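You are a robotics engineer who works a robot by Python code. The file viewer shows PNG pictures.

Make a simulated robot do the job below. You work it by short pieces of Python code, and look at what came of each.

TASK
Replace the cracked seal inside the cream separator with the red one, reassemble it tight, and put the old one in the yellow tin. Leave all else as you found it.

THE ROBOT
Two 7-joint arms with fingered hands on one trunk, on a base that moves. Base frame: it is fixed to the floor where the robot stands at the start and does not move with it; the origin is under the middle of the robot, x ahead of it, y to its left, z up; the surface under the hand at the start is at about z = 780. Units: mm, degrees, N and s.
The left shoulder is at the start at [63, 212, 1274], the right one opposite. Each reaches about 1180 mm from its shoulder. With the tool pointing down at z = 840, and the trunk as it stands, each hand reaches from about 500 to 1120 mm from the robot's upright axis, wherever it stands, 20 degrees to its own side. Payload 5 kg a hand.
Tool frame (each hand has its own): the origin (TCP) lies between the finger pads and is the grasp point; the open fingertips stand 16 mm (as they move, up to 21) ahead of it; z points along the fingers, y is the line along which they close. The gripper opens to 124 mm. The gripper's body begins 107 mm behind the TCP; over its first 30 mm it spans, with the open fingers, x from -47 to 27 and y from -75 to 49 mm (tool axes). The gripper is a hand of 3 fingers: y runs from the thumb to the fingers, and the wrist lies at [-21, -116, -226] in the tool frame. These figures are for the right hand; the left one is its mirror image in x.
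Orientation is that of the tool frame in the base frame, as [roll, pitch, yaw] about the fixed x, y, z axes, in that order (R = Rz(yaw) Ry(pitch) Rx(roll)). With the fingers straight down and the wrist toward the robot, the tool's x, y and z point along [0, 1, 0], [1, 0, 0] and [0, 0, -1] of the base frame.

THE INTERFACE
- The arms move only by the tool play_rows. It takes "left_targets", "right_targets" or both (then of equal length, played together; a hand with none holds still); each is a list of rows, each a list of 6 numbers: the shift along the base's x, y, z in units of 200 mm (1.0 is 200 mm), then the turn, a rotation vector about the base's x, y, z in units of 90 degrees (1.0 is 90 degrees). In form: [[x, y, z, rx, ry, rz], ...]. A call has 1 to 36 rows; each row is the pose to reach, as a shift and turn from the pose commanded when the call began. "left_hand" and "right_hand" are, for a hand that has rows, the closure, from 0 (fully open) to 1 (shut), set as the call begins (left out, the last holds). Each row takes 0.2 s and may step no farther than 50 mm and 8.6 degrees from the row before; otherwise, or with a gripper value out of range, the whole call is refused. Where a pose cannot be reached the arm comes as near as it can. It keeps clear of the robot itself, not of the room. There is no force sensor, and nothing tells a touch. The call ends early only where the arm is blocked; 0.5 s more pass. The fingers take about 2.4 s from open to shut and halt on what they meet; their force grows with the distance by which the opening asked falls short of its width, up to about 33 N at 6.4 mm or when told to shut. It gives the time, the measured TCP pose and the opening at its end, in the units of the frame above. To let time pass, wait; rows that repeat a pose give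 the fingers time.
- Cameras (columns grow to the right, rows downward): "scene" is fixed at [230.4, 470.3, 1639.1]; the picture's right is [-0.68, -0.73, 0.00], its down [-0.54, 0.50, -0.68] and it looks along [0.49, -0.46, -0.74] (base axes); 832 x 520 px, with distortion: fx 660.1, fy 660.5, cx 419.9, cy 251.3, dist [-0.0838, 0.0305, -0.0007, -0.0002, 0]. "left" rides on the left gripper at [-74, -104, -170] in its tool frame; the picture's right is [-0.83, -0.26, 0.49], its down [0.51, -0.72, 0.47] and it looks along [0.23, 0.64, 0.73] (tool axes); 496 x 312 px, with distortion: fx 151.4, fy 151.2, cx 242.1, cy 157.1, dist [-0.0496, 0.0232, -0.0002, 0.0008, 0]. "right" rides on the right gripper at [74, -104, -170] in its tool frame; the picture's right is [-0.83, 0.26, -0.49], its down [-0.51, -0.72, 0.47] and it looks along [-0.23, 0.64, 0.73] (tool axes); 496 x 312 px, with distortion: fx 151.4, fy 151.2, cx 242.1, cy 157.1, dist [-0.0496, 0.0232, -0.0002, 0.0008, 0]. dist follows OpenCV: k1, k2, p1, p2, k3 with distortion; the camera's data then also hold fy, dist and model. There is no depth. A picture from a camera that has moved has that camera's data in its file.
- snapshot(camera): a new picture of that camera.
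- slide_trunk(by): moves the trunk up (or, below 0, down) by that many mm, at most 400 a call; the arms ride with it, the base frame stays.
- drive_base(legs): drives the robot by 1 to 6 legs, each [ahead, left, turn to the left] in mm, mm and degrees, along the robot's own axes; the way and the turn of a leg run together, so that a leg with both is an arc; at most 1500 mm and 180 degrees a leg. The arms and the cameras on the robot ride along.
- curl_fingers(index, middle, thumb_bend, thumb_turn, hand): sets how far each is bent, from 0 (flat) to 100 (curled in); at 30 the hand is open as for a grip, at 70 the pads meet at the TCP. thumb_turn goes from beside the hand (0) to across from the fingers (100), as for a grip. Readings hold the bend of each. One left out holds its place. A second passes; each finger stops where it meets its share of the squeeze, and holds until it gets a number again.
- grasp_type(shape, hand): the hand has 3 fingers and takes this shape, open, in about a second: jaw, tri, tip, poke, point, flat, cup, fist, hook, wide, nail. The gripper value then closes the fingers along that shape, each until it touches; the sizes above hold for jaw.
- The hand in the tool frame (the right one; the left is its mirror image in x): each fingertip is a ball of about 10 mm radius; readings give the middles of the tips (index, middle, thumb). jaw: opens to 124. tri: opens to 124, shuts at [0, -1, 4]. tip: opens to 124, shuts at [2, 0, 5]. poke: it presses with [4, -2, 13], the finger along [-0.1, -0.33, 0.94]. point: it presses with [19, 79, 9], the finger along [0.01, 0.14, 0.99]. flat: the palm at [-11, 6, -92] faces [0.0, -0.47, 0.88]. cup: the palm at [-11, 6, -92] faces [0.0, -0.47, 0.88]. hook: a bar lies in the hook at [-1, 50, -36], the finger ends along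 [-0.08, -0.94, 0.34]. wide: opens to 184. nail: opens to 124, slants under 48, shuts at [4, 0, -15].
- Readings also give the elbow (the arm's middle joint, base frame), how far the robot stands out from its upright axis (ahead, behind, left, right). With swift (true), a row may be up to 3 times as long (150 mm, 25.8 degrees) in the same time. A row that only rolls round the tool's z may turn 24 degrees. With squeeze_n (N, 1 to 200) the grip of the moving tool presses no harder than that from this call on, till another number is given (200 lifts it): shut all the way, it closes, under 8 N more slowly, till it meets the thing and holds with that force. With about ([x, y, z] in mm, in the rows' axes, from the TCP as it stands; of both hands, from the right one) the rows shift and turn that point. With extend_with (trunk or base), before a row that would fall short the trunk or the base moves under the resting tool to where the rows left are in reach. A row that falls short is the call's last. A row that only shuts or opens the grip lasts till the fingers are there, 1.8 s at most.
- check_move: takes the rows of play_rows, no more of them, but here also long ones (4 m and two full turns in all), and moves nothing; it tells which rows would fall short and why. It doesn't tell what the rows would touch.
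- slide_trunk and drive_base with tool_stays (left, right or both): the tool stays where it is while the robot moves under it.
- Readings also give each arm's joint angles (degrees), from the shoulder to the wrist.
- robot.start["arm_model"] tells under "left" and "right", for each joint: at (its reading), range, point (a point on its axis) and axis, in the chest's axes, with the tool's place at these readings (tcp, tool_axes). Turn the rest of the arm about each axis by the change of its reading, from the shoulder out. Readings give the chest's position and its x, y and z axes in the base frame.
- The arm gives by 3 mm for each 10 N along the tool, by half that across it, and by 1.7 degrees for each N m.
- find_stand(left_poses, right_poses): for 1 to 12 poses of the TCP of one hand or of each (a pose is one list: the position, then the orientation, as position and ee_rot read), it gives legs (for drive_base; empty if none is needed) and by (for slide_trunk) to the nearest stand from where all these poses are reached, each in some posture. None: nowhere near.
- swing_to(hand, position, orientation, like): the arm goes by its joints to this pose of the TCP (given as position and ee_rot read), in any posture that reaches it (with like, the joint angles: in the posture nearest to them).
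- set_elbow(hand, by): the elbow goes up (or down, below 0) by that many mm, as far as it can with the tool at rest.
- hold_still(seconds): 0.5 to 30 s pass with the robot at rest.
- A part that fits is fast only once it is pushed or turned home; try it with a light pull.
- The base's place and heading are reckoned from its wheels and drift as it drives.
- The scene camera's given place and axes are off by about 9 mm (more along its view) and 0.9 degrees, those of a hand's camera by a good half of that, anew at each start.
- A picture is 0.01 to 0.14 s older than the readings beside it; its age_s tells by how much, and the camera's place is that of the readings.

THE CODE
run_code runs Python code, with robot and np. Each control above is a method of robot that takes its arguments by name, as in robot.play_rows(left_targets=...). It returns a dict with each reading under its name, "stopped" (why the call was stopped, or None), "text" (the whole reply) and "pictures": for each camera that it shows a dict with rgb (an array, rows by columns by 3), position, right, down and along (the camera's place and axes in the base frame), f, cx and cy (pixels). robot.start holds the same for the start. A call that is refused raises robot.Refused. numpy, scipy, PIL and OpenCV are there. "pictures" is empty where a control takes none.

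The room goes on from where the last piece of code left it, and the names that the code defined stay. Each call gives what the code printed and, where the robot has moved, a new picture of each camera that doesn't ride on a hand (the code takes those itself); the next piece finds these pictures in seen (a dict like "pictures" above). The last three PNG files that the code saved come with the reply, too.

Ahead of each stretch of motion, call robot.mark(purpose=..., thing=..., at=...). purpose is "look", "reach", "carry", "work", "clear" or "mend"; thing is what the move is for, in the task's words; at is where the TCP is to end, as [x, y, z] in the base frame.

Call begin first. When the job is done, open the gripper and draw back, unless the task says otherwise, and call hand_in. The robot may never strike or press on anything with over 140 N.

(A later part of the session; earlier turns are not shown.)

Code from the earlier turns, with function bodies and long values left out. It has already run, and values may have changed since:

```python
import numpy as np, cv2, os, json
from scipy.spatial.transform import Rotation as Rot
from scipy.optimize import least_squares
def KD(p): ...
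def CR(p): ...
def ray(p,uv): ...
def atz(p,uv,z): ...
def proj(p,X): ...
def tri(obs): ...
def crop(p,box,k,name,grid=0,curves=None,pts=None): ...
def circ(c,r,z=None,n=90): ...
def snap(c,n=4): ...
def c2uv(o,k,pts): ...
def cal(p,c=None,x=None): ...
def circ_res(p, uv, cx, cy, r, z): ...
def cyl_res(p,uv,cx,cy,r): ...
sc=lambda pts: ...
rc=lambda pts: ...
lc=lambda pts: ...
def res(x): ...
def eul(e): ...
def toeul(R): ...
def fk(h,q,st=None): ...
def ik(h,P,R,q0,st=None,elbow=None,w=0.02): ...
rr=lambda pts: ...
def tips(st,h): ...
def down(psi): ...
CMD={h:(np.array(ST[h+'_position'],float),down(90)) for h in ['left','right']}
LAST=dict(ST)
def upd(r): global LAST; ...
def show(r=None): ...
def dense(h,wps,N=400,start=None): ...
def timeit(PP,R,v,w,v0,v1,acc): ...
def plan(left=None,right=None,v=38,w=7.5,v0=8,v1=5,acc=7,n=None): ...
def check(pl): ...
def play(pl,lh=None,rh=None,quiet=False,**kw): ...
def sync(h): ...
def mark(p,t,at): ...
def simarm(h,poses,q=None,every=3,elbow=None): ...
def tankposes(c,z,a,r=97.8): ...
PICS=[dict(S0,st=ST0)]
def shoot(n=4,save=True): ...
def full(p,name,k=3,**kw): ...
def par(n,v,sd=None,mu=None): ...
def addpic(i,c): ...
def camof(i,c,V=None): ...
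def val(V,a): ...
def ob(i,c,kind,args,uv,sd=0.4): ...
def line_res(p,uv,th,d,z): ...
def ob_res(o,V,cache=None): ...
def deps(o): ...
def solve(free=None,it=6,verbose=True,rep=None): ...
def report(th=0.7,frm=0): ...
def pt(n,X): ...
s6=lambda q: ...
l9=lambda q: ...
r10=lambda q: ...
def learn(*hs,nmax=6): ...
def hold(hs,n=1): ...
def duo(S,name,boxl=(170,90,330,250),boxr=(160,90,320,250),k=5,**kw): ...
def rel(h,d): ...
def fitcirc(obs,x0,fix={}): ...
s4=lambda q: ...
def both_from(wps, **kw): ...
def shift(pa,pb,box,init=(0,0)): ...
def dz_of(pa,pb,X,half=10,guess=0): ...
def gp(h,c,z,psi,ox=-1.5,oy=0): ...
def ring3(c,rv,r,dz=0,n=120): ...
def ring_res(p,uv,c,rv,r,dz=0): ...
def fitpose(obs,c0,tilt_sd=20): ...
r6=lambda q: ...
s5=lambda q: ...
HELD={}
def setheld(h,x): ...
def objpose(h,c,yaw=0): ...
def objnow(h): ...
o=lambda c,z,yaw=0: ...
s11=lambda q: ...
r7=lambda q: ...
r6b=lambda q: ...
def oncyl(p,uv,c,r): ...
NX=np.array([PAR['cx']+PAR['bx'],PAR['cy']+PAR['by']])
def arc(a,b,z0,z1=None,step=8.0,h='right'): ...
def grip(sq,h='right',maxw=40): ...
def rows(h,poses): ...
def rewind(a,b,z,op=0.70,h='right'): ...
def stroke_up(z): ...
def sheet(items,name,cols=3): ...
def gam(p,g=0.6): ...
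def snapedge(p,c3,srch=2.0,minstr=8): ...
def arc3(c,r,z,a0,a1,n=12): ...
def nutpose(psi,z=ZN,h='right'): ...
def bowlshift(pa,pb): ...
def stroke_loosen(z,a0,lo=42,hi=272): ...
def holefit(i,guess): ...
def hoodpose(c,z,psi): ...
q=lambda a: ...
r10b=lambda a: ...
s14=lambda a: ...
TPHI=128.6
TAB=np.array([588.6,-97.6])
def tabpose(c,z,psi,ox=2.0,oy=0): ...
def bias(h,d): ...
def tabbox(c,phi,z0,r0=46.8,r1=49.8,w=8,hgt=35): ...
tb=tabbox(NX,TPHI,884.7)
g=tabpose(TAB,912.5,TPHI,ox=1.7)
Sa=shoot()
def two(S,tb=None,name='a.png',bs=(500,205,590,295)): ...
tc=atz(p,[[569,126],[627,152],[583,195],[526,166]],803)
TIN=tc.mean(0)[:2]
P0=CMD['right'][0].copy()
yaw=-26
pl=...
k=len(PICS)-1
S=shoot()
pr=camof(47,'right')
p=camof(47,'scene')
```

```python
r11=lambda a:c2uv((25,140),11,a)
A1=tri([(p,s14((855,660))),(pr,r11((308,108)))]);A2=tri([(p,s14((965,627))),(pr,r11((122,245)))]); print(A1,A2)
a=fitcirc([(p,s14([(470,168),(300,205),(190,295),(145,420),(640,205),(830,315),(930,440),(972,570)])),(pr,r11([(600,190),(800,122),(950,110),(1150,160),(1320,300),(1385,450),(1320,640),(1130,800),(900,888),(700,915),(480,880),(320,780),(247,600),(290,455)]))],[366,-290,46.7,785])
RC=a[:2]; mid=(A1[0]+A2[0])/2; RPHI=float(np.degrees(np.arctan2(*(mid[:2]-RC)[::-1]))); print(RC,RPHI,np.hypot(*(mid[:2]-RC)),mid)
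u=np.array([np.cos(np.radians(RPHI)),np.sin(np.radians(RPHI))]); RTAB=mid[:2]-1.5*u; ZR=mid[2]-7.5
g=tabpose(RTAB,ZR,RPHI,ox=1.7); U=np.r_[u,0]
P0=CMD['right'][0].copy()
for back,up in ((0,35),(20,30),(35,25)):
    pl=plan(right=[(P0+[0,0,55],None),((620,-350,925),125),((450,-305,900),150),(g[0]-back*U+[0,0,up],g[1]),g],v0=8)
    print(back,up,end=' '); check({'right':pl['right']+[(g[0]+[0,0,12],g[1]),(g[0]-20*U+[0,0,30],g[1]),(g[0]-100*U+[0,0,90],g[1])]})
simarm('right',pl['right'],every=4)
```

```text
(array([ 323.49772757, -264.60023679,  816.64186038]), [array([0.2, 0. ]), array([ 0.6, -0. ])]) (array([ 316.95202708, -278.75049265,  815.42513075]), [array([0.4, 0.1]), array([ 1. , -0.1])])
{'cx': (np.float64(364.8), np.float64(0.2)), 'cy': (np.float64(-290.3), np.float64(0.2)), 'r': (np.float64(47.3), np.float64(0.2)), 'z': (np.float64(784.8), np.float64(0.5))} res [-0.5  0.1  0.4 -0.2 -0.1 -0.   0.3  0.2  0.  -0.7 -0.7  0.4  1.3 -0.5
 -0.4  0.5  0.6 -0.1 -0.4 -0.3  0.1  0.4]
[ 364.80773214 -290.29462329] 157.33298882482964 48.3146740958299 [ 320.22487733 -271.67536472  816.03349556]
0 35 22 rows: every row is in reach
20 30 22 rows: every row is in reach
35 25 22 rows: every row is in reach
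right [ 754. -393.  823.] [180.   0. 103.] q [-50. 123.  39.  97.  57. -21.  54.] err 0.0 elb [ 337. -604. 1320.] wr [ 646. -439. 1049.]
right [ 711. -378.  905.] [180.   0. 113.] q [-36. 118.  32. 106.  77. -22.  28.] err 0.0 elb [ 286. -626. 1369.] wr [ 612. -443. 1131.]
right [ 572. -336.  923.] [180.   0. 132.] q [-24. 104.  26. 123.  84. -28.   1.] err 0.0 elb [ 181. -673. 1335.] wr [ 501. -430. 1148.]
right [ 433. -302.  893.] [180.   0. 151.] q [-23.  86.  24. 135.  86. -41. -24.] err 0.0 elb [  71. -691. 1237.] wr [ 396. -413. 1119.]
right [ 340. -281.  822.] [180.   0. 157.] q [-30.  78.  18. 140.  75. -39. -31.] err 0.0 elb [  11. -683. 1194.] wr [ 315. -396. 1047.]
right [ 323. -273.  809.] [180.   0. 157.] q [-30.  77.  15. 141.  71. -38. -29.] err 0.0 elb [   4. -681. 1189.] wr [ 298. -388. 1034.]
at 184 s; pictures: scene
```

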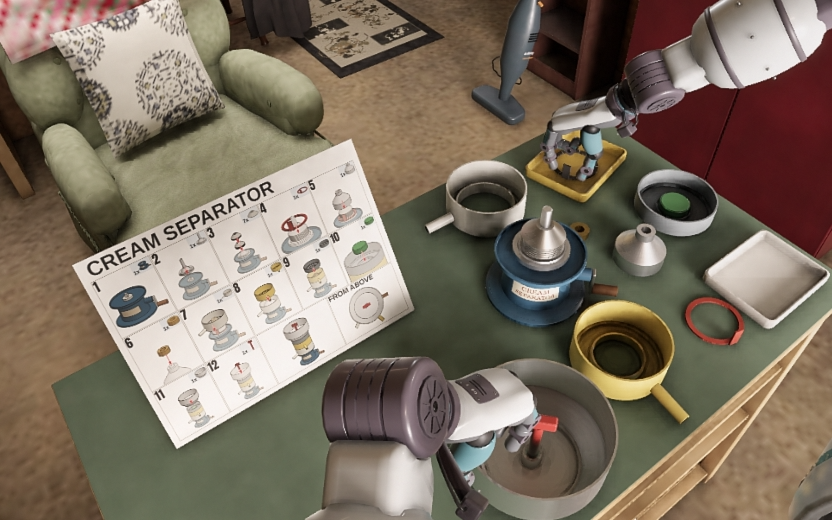

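```python
g=tabpose(RTAB,ZR,RPHI,ox=1.5)
pl=plan(right=[(P0+[0,0,55],None),((620,-350,928),125),((450,-305,905),150),(g[0]-18*U+[0,0,32],g[1]),g],v0=8,v1=3,acc=5)
mark('reach','red seal',g[0])
play(pl)
S=shoot(6)
tb=tabbox(RC,RPHI,781.7,45.3,48.3,hgt=34.3)
sheet([(gam(cal(S['right']),0.75),(215,150,305,240),9,dict(grid=10,curves=tb+[circ(RC,47,784.8)],pts=list(tips(LAST,'right')))),(gam(cal(S['scene']),0.75),(680,280,770,370),9,dict(grid=10,curves=tb,pts=list(tips(LAST,'right'))))],'a.png',2)
print(((tips(LAST,'right')-np.r_[RTAB,0])@down(RPHI)).round(1))
```

```text
t 188.9 stopped None trunk [-465.0, 98.0]
  left [420.0, 209.5, 942.1] [180.0, 0.0, -0.2] cmd [419.8 209.2 940.1] open 49.7 jaw elbow [138.1, 618.6, 1030.7] 
     q [33.8, 59.2, -13.6, 136.4, 90.3, -81.5, -39.1] tips [[-8.5, 33.5, 5.3], [15.7, 33.7, 5.2], [-0.5, -36.2, 3.5]]
  right [323.4, -272.1, 809.1] [180.0, 0.1, 157.3] cmd [ 323.  -272.8  808.5] open 38.0 tip elbow [-27.7, -669.6, 1154.0] 
     q [-25.7, 71.4, 13.4, 140.9, 71.4, -44.0, -32.3] tips [[1.0, 28.8, 4.7], [-13.4, -5.1, -57.1], [0.4, -31.2, 4.2]]
pics # 55
[[-6.000e-01  2.960e+01 -8.044e+02]
 [-1.490e+01 -4.300e+00 -8.662e+02]
 [-1.200e+00 -3.040e+01 -8.049e+02]]
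at 189 s; pictures: scene, a.png
```

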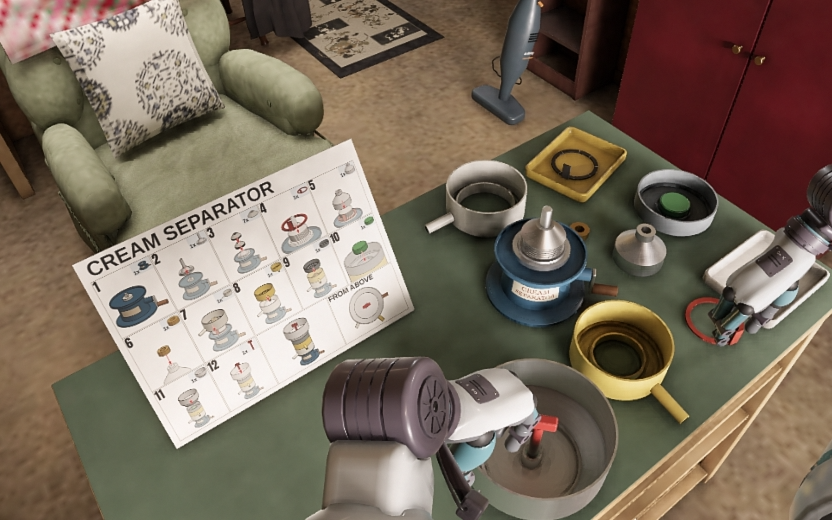

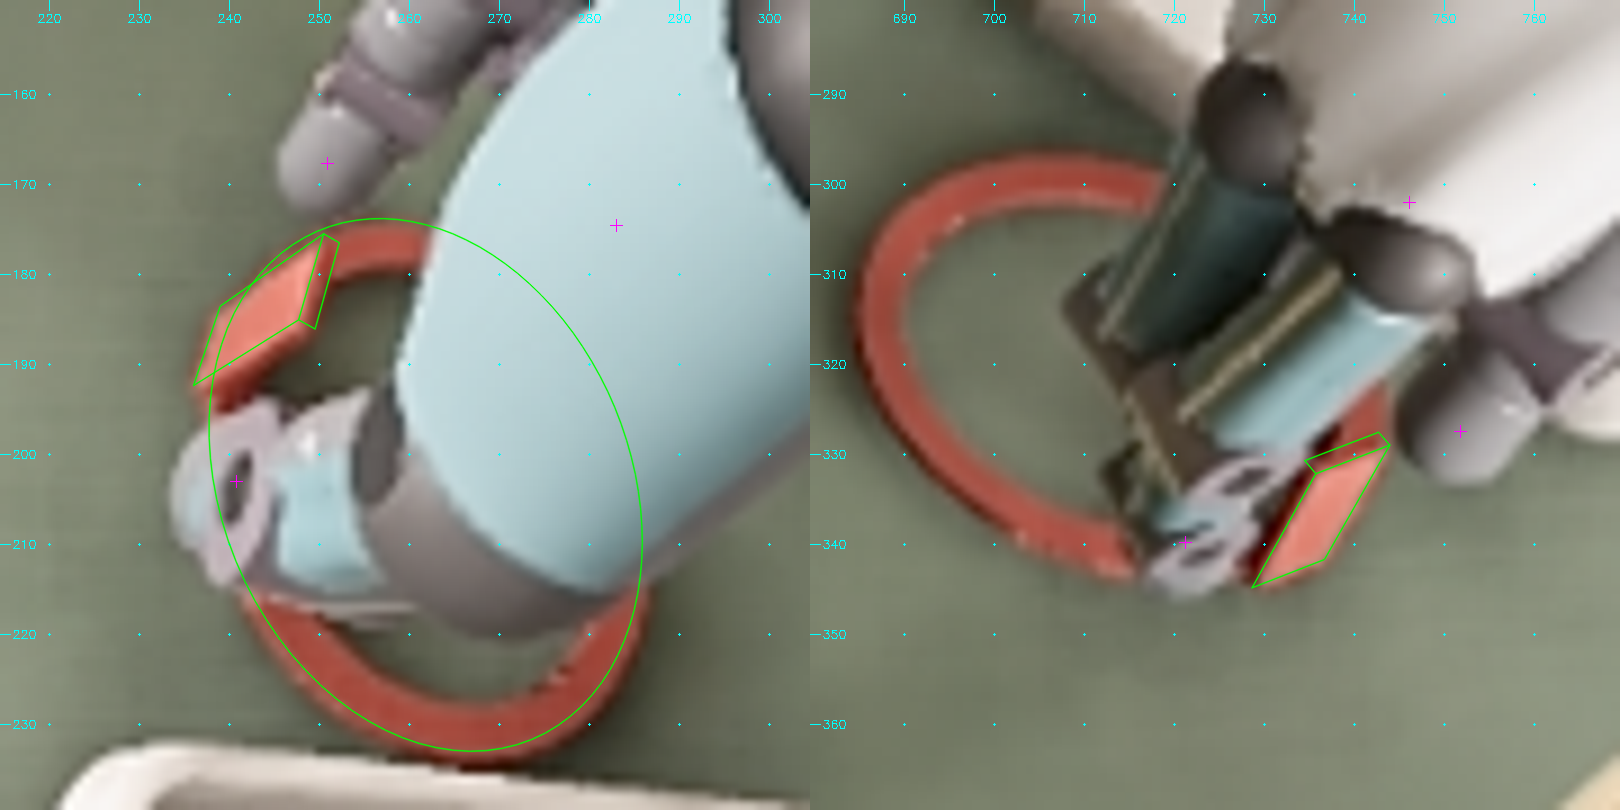

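```python
play(hold(['right']),rh=1,squeeze_n=8,quiet=True)
for _ in range(2):
    if LAST['right_opening']>19: play(hold(['right']),rh=1,quiet=True)
show(); Sa=shoot()
setheld('right',np.r_[RC,781.7,0,0]); yaw=127-RPHI
pl=plan(right=[o(RC+[2,0],795),o(RC+[35,-3],832),o((470,-255),925,yaw*0.4),o((560,-180),988,yaw*0.85),o(NX,985,yaw)],v=24,v0=3,v1=4,acc=4)
if 6<LAST['right_opening']<19 and check(pl):
    mark('carry','red seal',o(NX,884.7,yaw)[0])
    play(pl)
    S=shoot(6)
    cv_=[circ(NX,47,988)]
    sheet([(gam(cal(S['right']),0.75),(205,150,305,250),9,dict(grid=10,curves=cv_)),(gam(cal(S['scene']),0.75),(500,150,600,250),9,dict(grid=10,curves=cv_))],'a.png',2)
two(Sa,None,'b.png',(680,280,770,370))
```

```text
t 190.8 stopped None trunk [-465.0, 98.0]
  left [420.0, 209.5, 942.1] [180.0, 0.0, -0.2] cmd [419.8 209.2 940.1] open 49.7 jaw elbow [138.1, 618.6, 1030.7] 
     q [33.8, 59.2, -13.6, 136.4, 90.3, -81.5, -39.1] tips [[-8.5, 33.5, 5.3], [15.7, 33.7, 5.2], [-0.5, -36.2, 3.5]]
  right [323.5, -272.1, 809.5] [-180.0, 0.2, 157.3] cmd [ 323.  -272.8  808.5] open 10.1 tip elbow [-25.6, -670.4, 1153.9] 
     q [-25.7, 71.4, 13.5, 140.9, 71.4, -44.0, -32.3] tips [[2.7, 11.6, 5.0], [-12.0, -4.4, -64.0], [-0.3, -16.9, 3.0]]
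pics # 56
22 rows: every row is in reach
t 195.6 stopped None trunk [-465.0, 98.0]
  left [420.2, 209.8, 942.0] [180.0, 0.0, -0.2] cmd [419.8 209.2 940.1] open 49.7 jaw elbow [136.9, 617.9, 1028.0] 
     q [34.1, 59.2, -13.4, 136.5, 90.5, -81.6, -38.9] tips [[-8.5, 33.5, 5.3], [15.7, 33.7, 5.2], [-0.5, -36.2, 3.5]]
  right [590.7, -101.0, 1012.2] [-179.8, -0.1, 127.2] cmd [ 591.4  -99.4 1011.8] open 9.0 tip elbow [359.9, -549.0, 1441.0] 
     q [-31.4, 132.1, 44.8, 130.7, 60.5, -36.1, 59.4] tips [[2.7, 11.6, 5.0], [-13.6, -2.7, -71.0], [-0.3, -16.9, 3.0]]
pics # 57
at 196 s; pictures: scene, a.png, b.png
```

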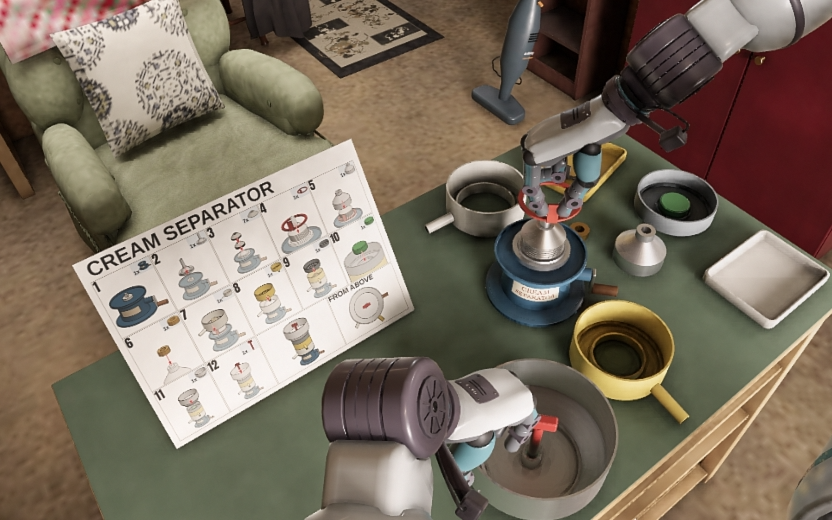

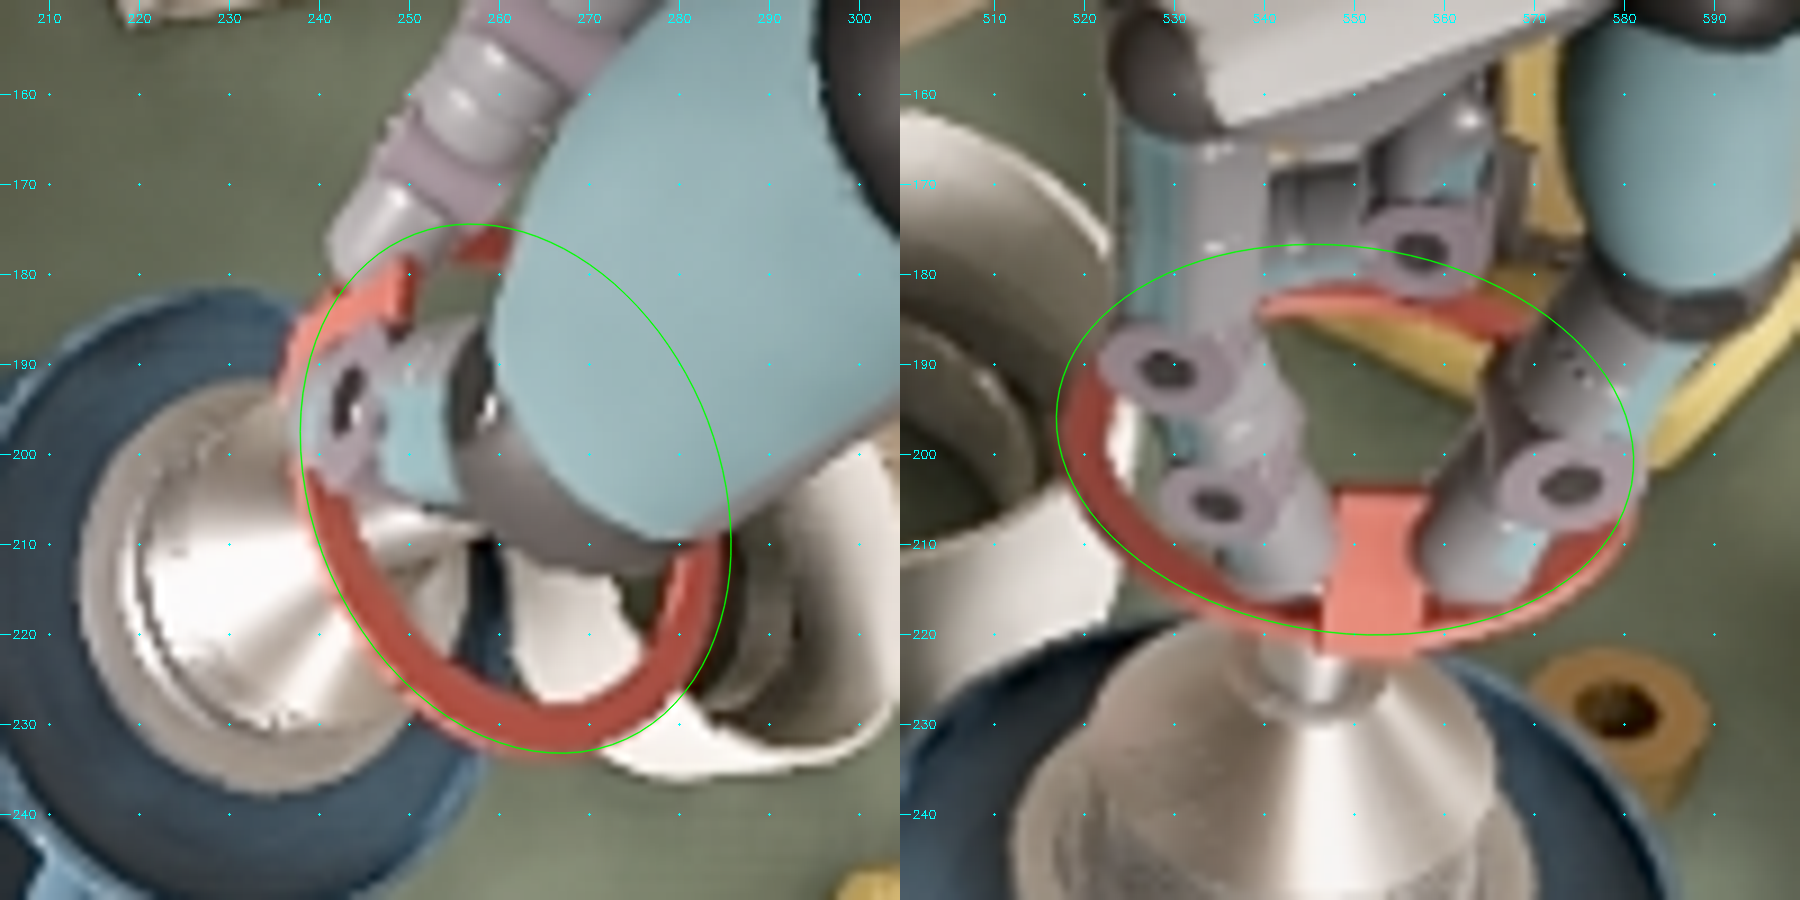

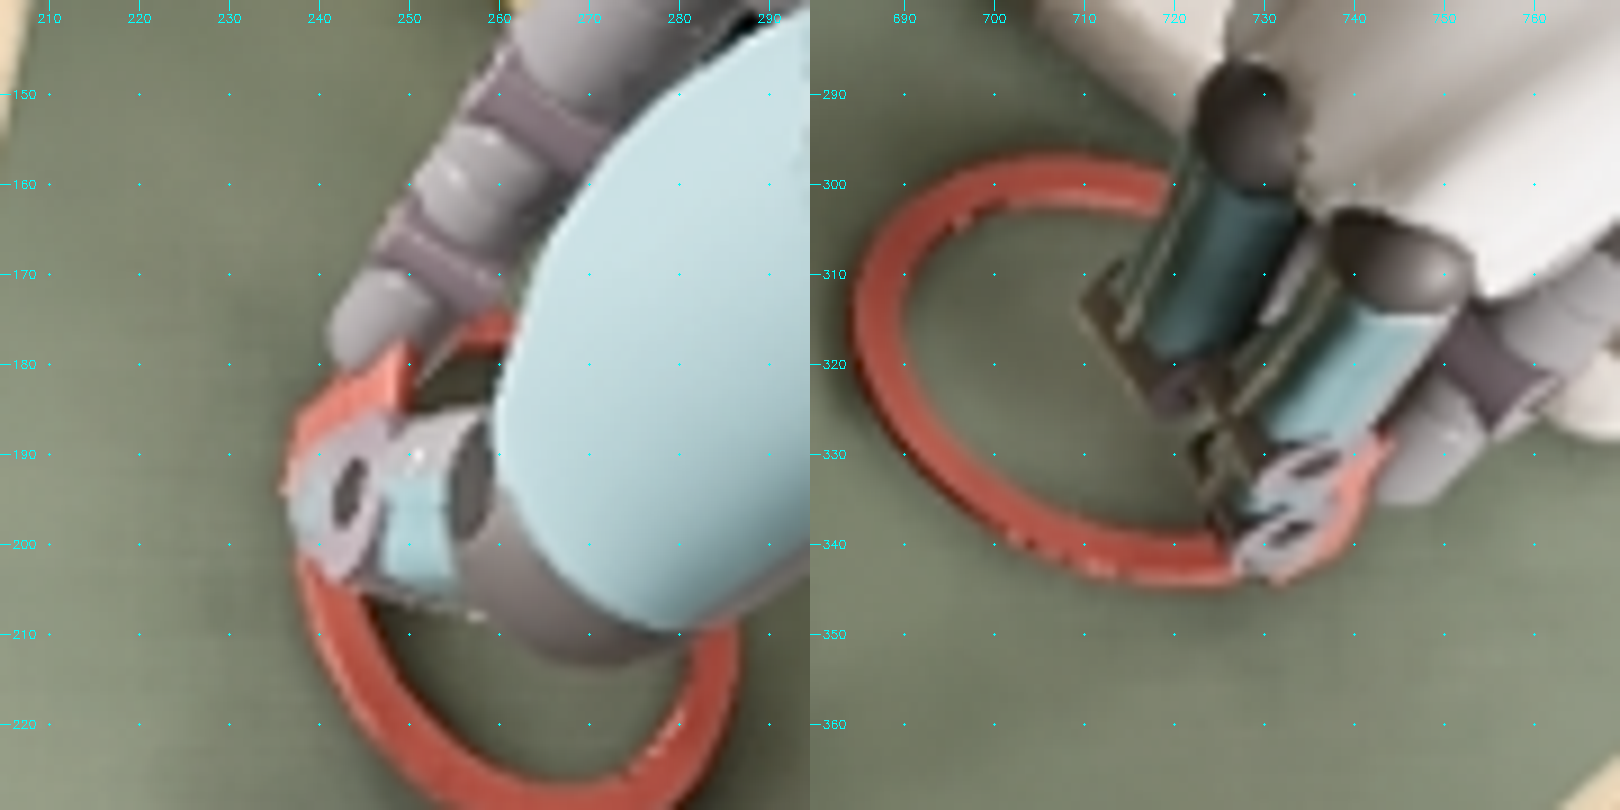

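```python
k=len(PICS)-1
def autoring(items,x0,it=3,srch=1.8,prior_z=None):
    # items: (picture, radius, dz, angle from, angle to)
    x=np.array(x0,float)
    for _ in range(it):
        obs=[]
        for p,r,dz,a0,a1 in items:
            Rr=Rot.from_rotvec(np.radians([x[3],x[4],0])).as_matrix()
            uv=snapedge(p,arc3([0,0],r,dz,a0,a1,max(4,int(abs(a1-a0)/7)))@Rr.T+x[:3],srch=srch)
            if len(uv): obs.append((p,uv,r,dz))
        f=lambda y:np.concatenate([ring_res(p,uv,y[:3],y[3:],r,dz) for p,uv,r,dz in obs]+[y[3:]/50]+([[(y[2]-prior_z[0])/prior_z[1]*0.4]] if prior_z else []))
        s_=least_squares(f,x,loss='cauchy',f_scale=0.4); x=s_.x
    sd=np.sqrt(np.diag(np.linalg.inv(s_.jac.T@s_.jac)))*0.4
    print('pose',x.round(1),'sd',sd.round(1),'n',len(s_.fun),'med',np.median(np.abs(s_.fun)).round(2),[round(float(np.median(ring_res(p,uv,x[:3],x[3:],r,dz))),2) for p,uv,r,dz in obs]); return x
rq=lambda a:c2uv((205,150),9,a); sq=lambda a:c2uv((500,150),9,a)
pr,ps=camof(k,'right'),camof(k,'scene')
x=fitpose([(pr,rq([(290,470),(310,570),(370,670),(470,745),(560,762)]),47,0),(pr,rq([(700,650),(724,560),(480,230)]),47,3),(pr,rq([(355,520),(400,600),(470,670),(560,703)]),39.6,3),(pr,rq([(648,640),(665,580),(490,262)]),39.6,0),
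 (ps,sq([(200,540),(300,612),(400,645),(560,648),(660,610),(725,545)]),47,0),(ps,sq([(160,430),(440,283),(600,305)]),47,3),(ps,sq([(205,430),(260,520),(320,560)]),39.6,3),(ps,sq([(420,312),(560,330)]),39.6,0)],np.r_[NX,982])
cv_=[ring3(x[:3],x[3:],47,3),ring3(x[:3],x[3:],39.6,3)]
sheet([(gam(pr,0.75),(205,150,305,250),9,dict(grid=10,curves=cv_+[circ(NX,46,884.5)])),(gam(ps,0.75),(500,165,600,275),9,dict(grid=10,curves=cv_+[circ(NX,46,884.5),circ(NX,38.3,886)]))],'a.png',2)
```

```text
pose [ 616.8 -135.   984.2    2.     2.5] sd [0.7 0.5 0.8 0.5 1. ] res [ 0.2 -0.2 -0.1 -0.1 -0.6 -0.7 -1.4  0.4  0.9  1.6  1.6  0.5 -0.1  0.4
 -0.8 -0.1 -0.2 -0.5 -0.9 -0.7 -0.5 -0.1  1.9  0.2 -0.2  0.9  0.9  0.6
 -0.3  0.   0.1]
at 196 s; pictures: a.png
```

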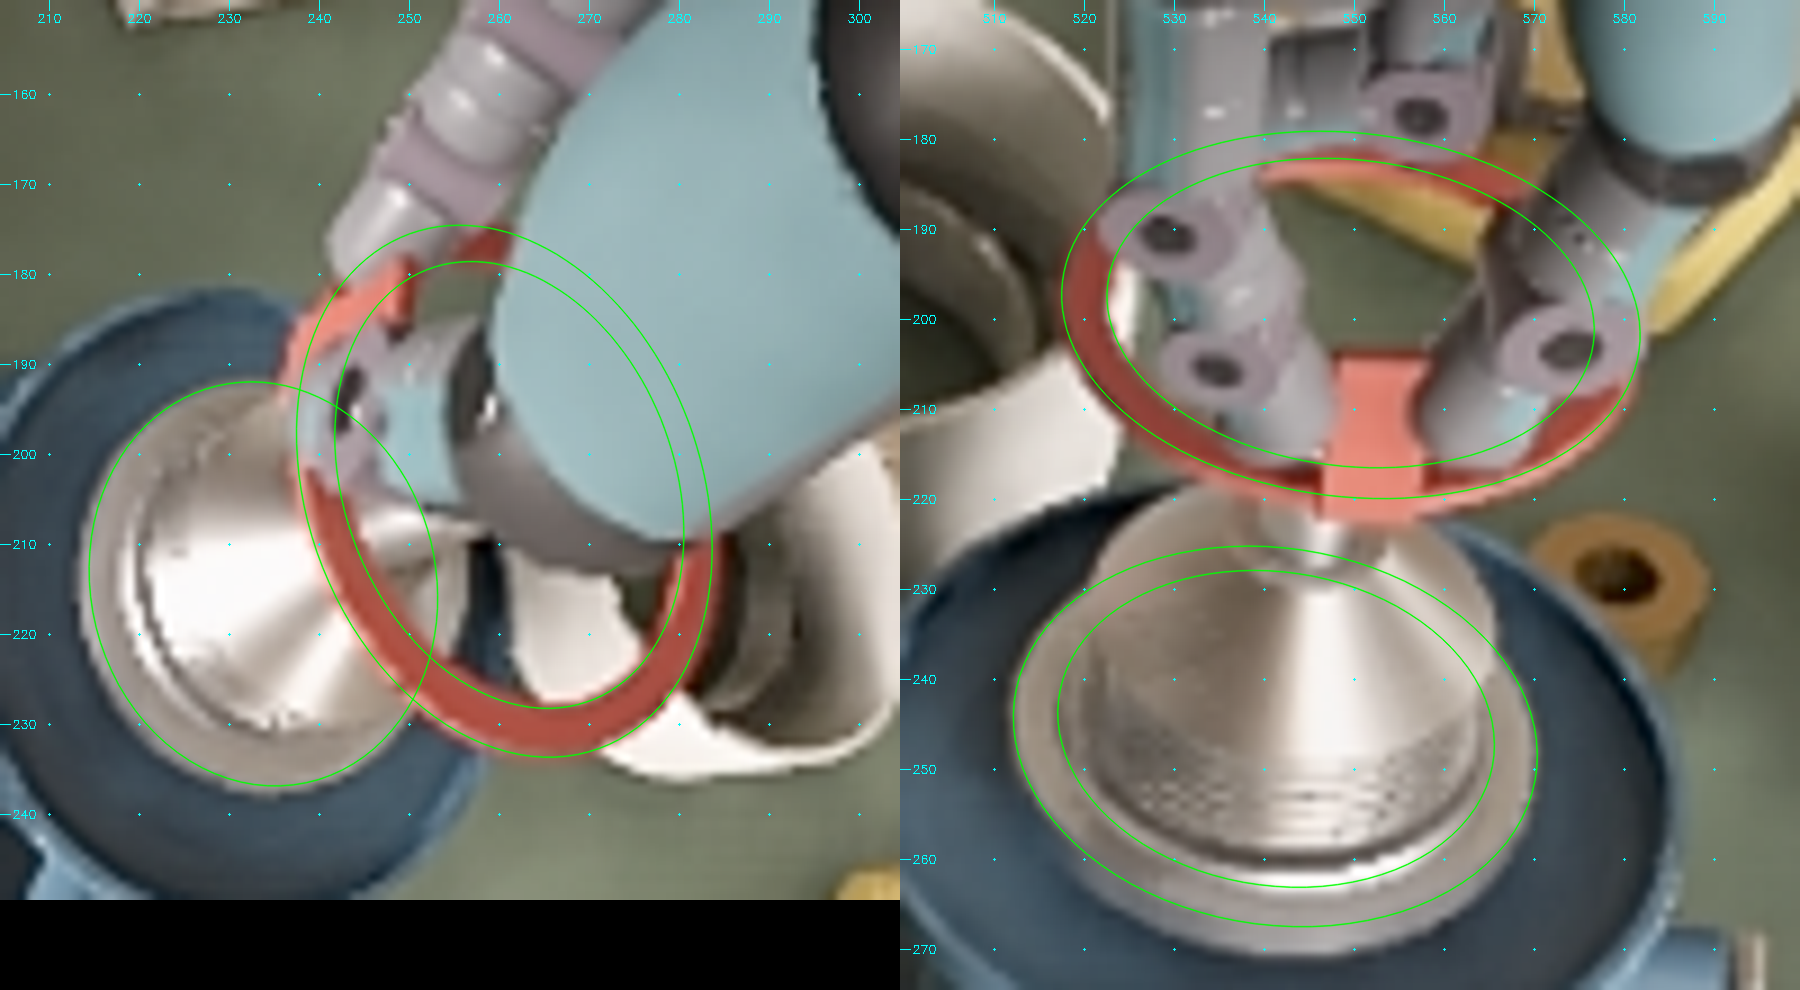

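```python
x=fitpose([(pr,rq([(290,470),(310,570),(370,670),(470,745),(560,762)]),47,0),(pr,rq([(724,560),(480,230)]),47,3),(pr,rq([(355,520),(400,600),(470,670),(560,703)]),39.6,3),(pr,rq([(490,262)]),39.6,0),
 (ps,sq([(200,540),(300,612),(400,645),(560,648),(660,610),(725,545)]),47,0),(ps,sq([(160,430)]),47,3),(ps,sq([(205,430),(260,520)]),39.6,3),(ps,sq([(420,312),(560,330)]),39.6,0)],np.r_[NX,982])
x[2]-=0.5
setheld('right',x)
pl=plan(right=[o(NX,955),o(NX,893.5)],v=16,v0=4,v1=3,acc=3)
play(pl)
S=shoot(6); k=len(PICS)-1; pr,ps=camof(k,'right'),camof(k,'scene')
cv_=[circ(NX,47,896.5),circ(NX,39.6,896.5)]
sheet([(gam(pr,0.75),(215,160,305,250),10,dict(grid=10)),(gam(ps,0.75),(500,200,590,290),10,dict(grid=10))],'a.png',2)
sheet([(gam(pr,0.75),(215,160,305,250),10,dict(grid=10,curves=cv_)),(gam(ps,0.75),(500,200,590,290),10,dict(grid=10,curves=cv_))],'b.png',2)
```

```text
pose [ 617.3 -135.1  984.2    1.4    1.4] sd [0.9 0.6 0.9 0.7 1.3] res [ 0.3 -0.1 -0.1 -0.2 -0.7 -0.8  0.5  1.   1.7  1.5  0.4 -0.7 -0.  -0.1
 -0.3 -0.6 -0.6 -0.6 -0.  -0.1  0.9  1.2  0.1  0.   0. ]
t 197.9 stopped None trunk [-465.0, 98.0]
  left [420.1, 209.6, 942.2] [180.0, 0.0, -0.2] cmd [419.8 209.2 940.1] open 49.7 jaw elbow [136.9, 617.9, 1028.0] 
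     q [34.1, 59.2, -13.4, 136.5, 90.5, -81.6, -38.9] tips [[-8.5, 33.5, 5.3], [15.7, 33.7, 5.2], [-0.5, -36.2, 3.5]]
  right [593.2, -98.9, 920.0] [179.8, 2.1, 126.8] cmd [592.2 -99.1 920.1] open 8.7 tip elbow [397.3, -543.4, 1377.4] 
     q [-44.5, 133.3, 46.3, 129.0, 41.5, -38.9, 69.6] tips [[2.7, 11.6, 5.0], [-13.6, -2.7, -71.0], [0.8, -18.2, 4.0]]
pics # 58
at 198 s; pictures: scene, a.png, b.png
```

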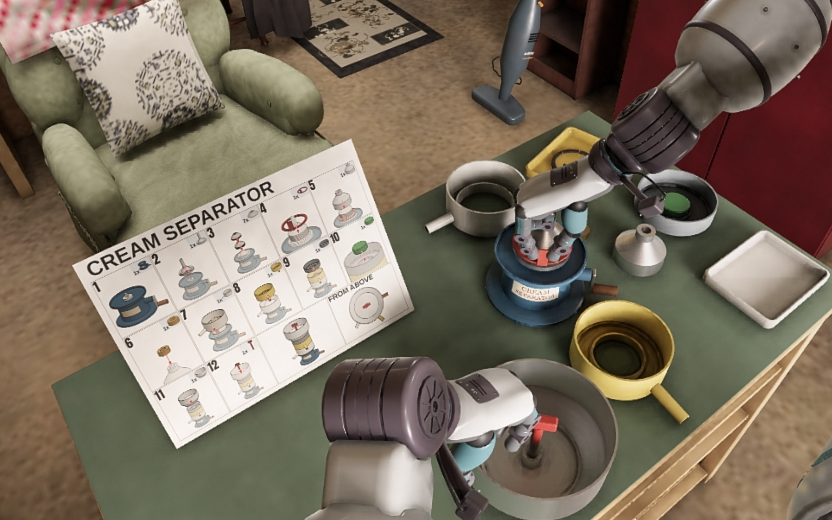

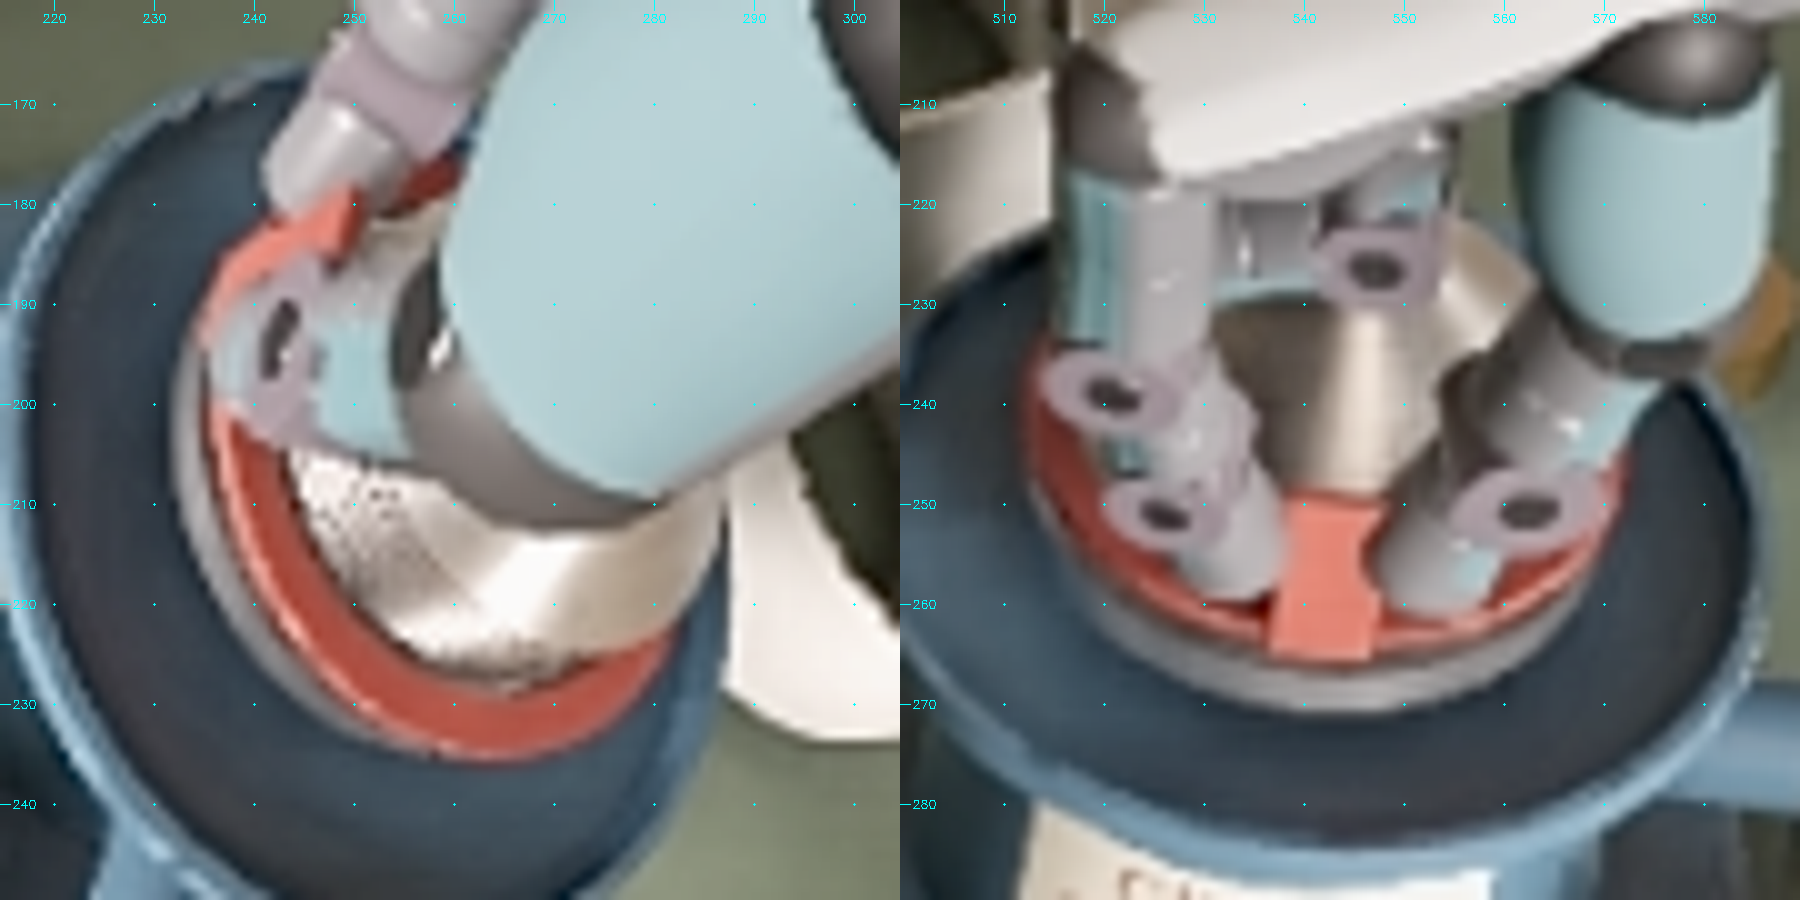

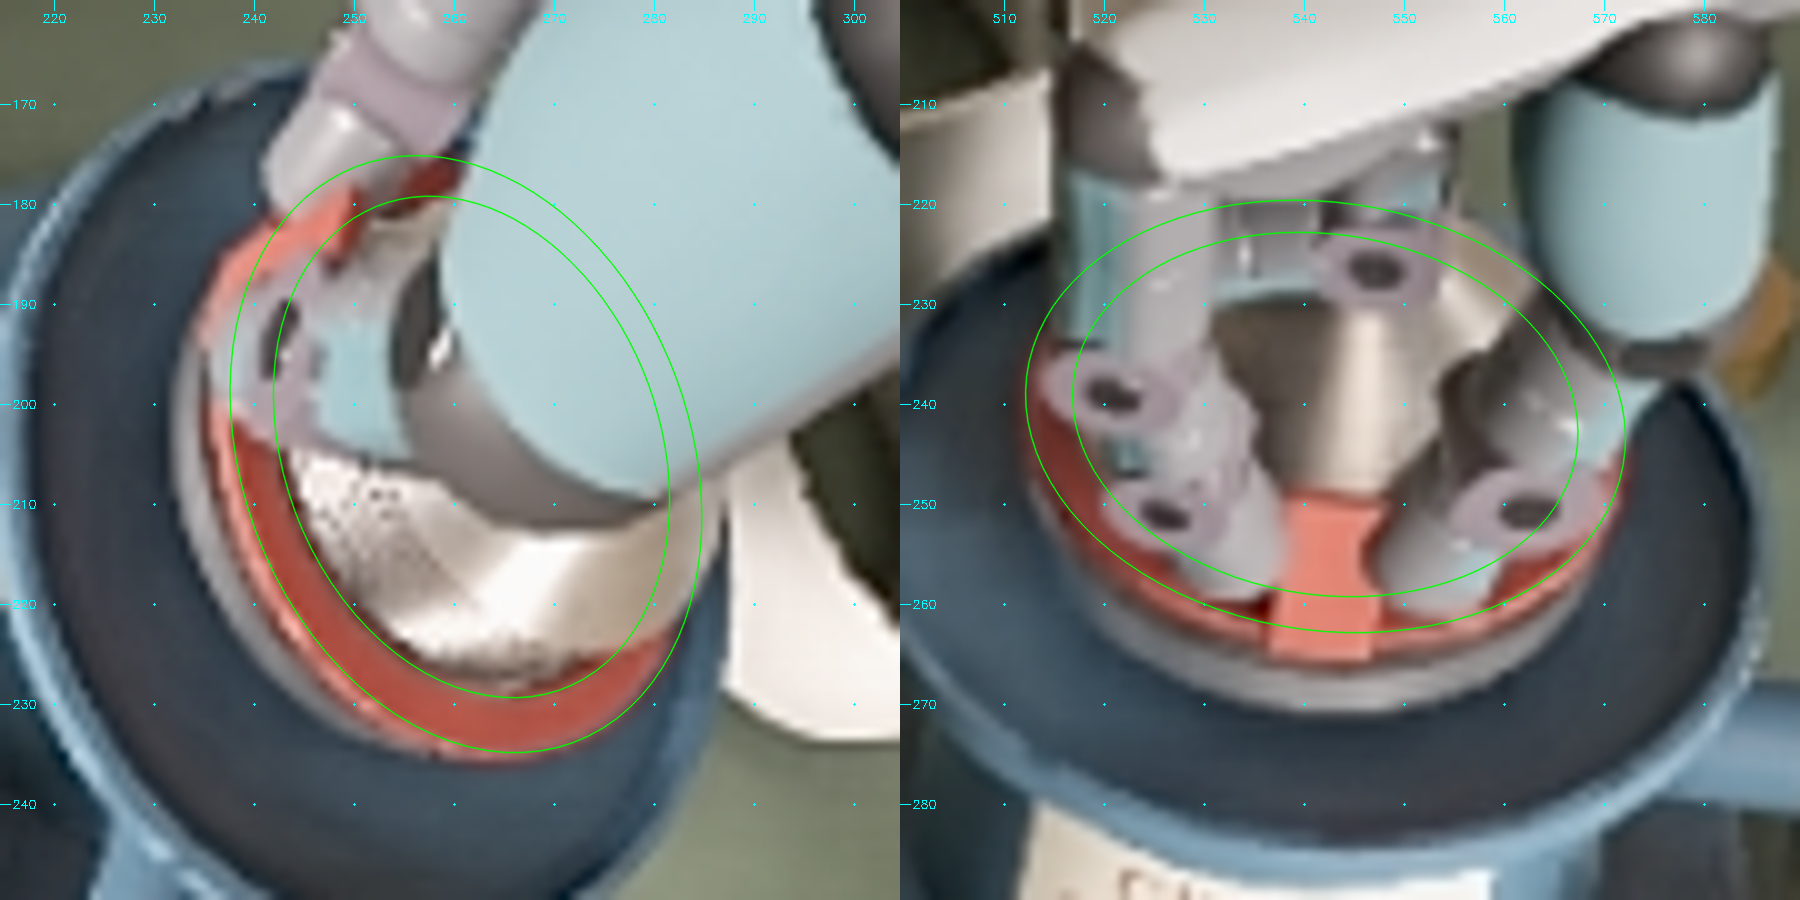

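```python
play(plan(right=[o(NX+[0.3,-0.4],883.5)],v=4,v0=3,v1=2,acc=2),quiet=True)
Sa=shoot(6)
mark('clear','red seal',CMD['right'][0]+[0,0,50])
play(hold(['right'],2),rh=0.66)
S=shoot(6); k=len(PICS)-1; pr,ps=camof(k,'right'),camof(k,'scene')
cv_=[circ(NX,47,887.6),circ(NX,39.6,887.6)]
sheet([(gam(cal(Sa['right']),0.75),(215,160,305,250),10,dict(grid=10)),(gam(cal(Sa['scene']),0.75),(500,200,590,290),10,dict(grid=10))],'a.png',2)
sheet([(gam(pr,0.75),(215,160,305,250),10,dict(grid=10,curves=cv_)),(gam(ps,0.75),(500,200,590,290),10,dict(grid=10,curves=cv_))],'b.png',2)
```

```text
pics # 59
t 200.8 stopped None trunk [-465.0, 98.0]
  left [420.0, 209.5, 942.1] [180.0, 0.0, -0.2] cmd [419.8 209.2 940.1] open 49.7 jaw elbow [136.9, 617.9, 1028.0] 
     q [34.1, 59.2, -13.4, 136.5, 90.5, -81.6, -38.9] tips [[-8.5, 33.5, 5.3], [15.7, 33.7, 5.2], [-0.5, -36.2, 3.5]]
  right [593.4, -100.5, 911.0] [179.8, 2.1, 126.8] cmd [592.5 -99.5 910.1] open 40.4 tip elbow [398.3, -542.0, 1365.0] 
     q [-45.7, 133.2, 46.3, 128.6, 40.1, -38.8, 70.0] tips [[0.6, 30.4, 4.3], [-12.6, -4.7, -57.8], [-0.3, -32.0, 3.9]]
pics # 60
at 201 s; pictures: scene, a.png, b.png
```

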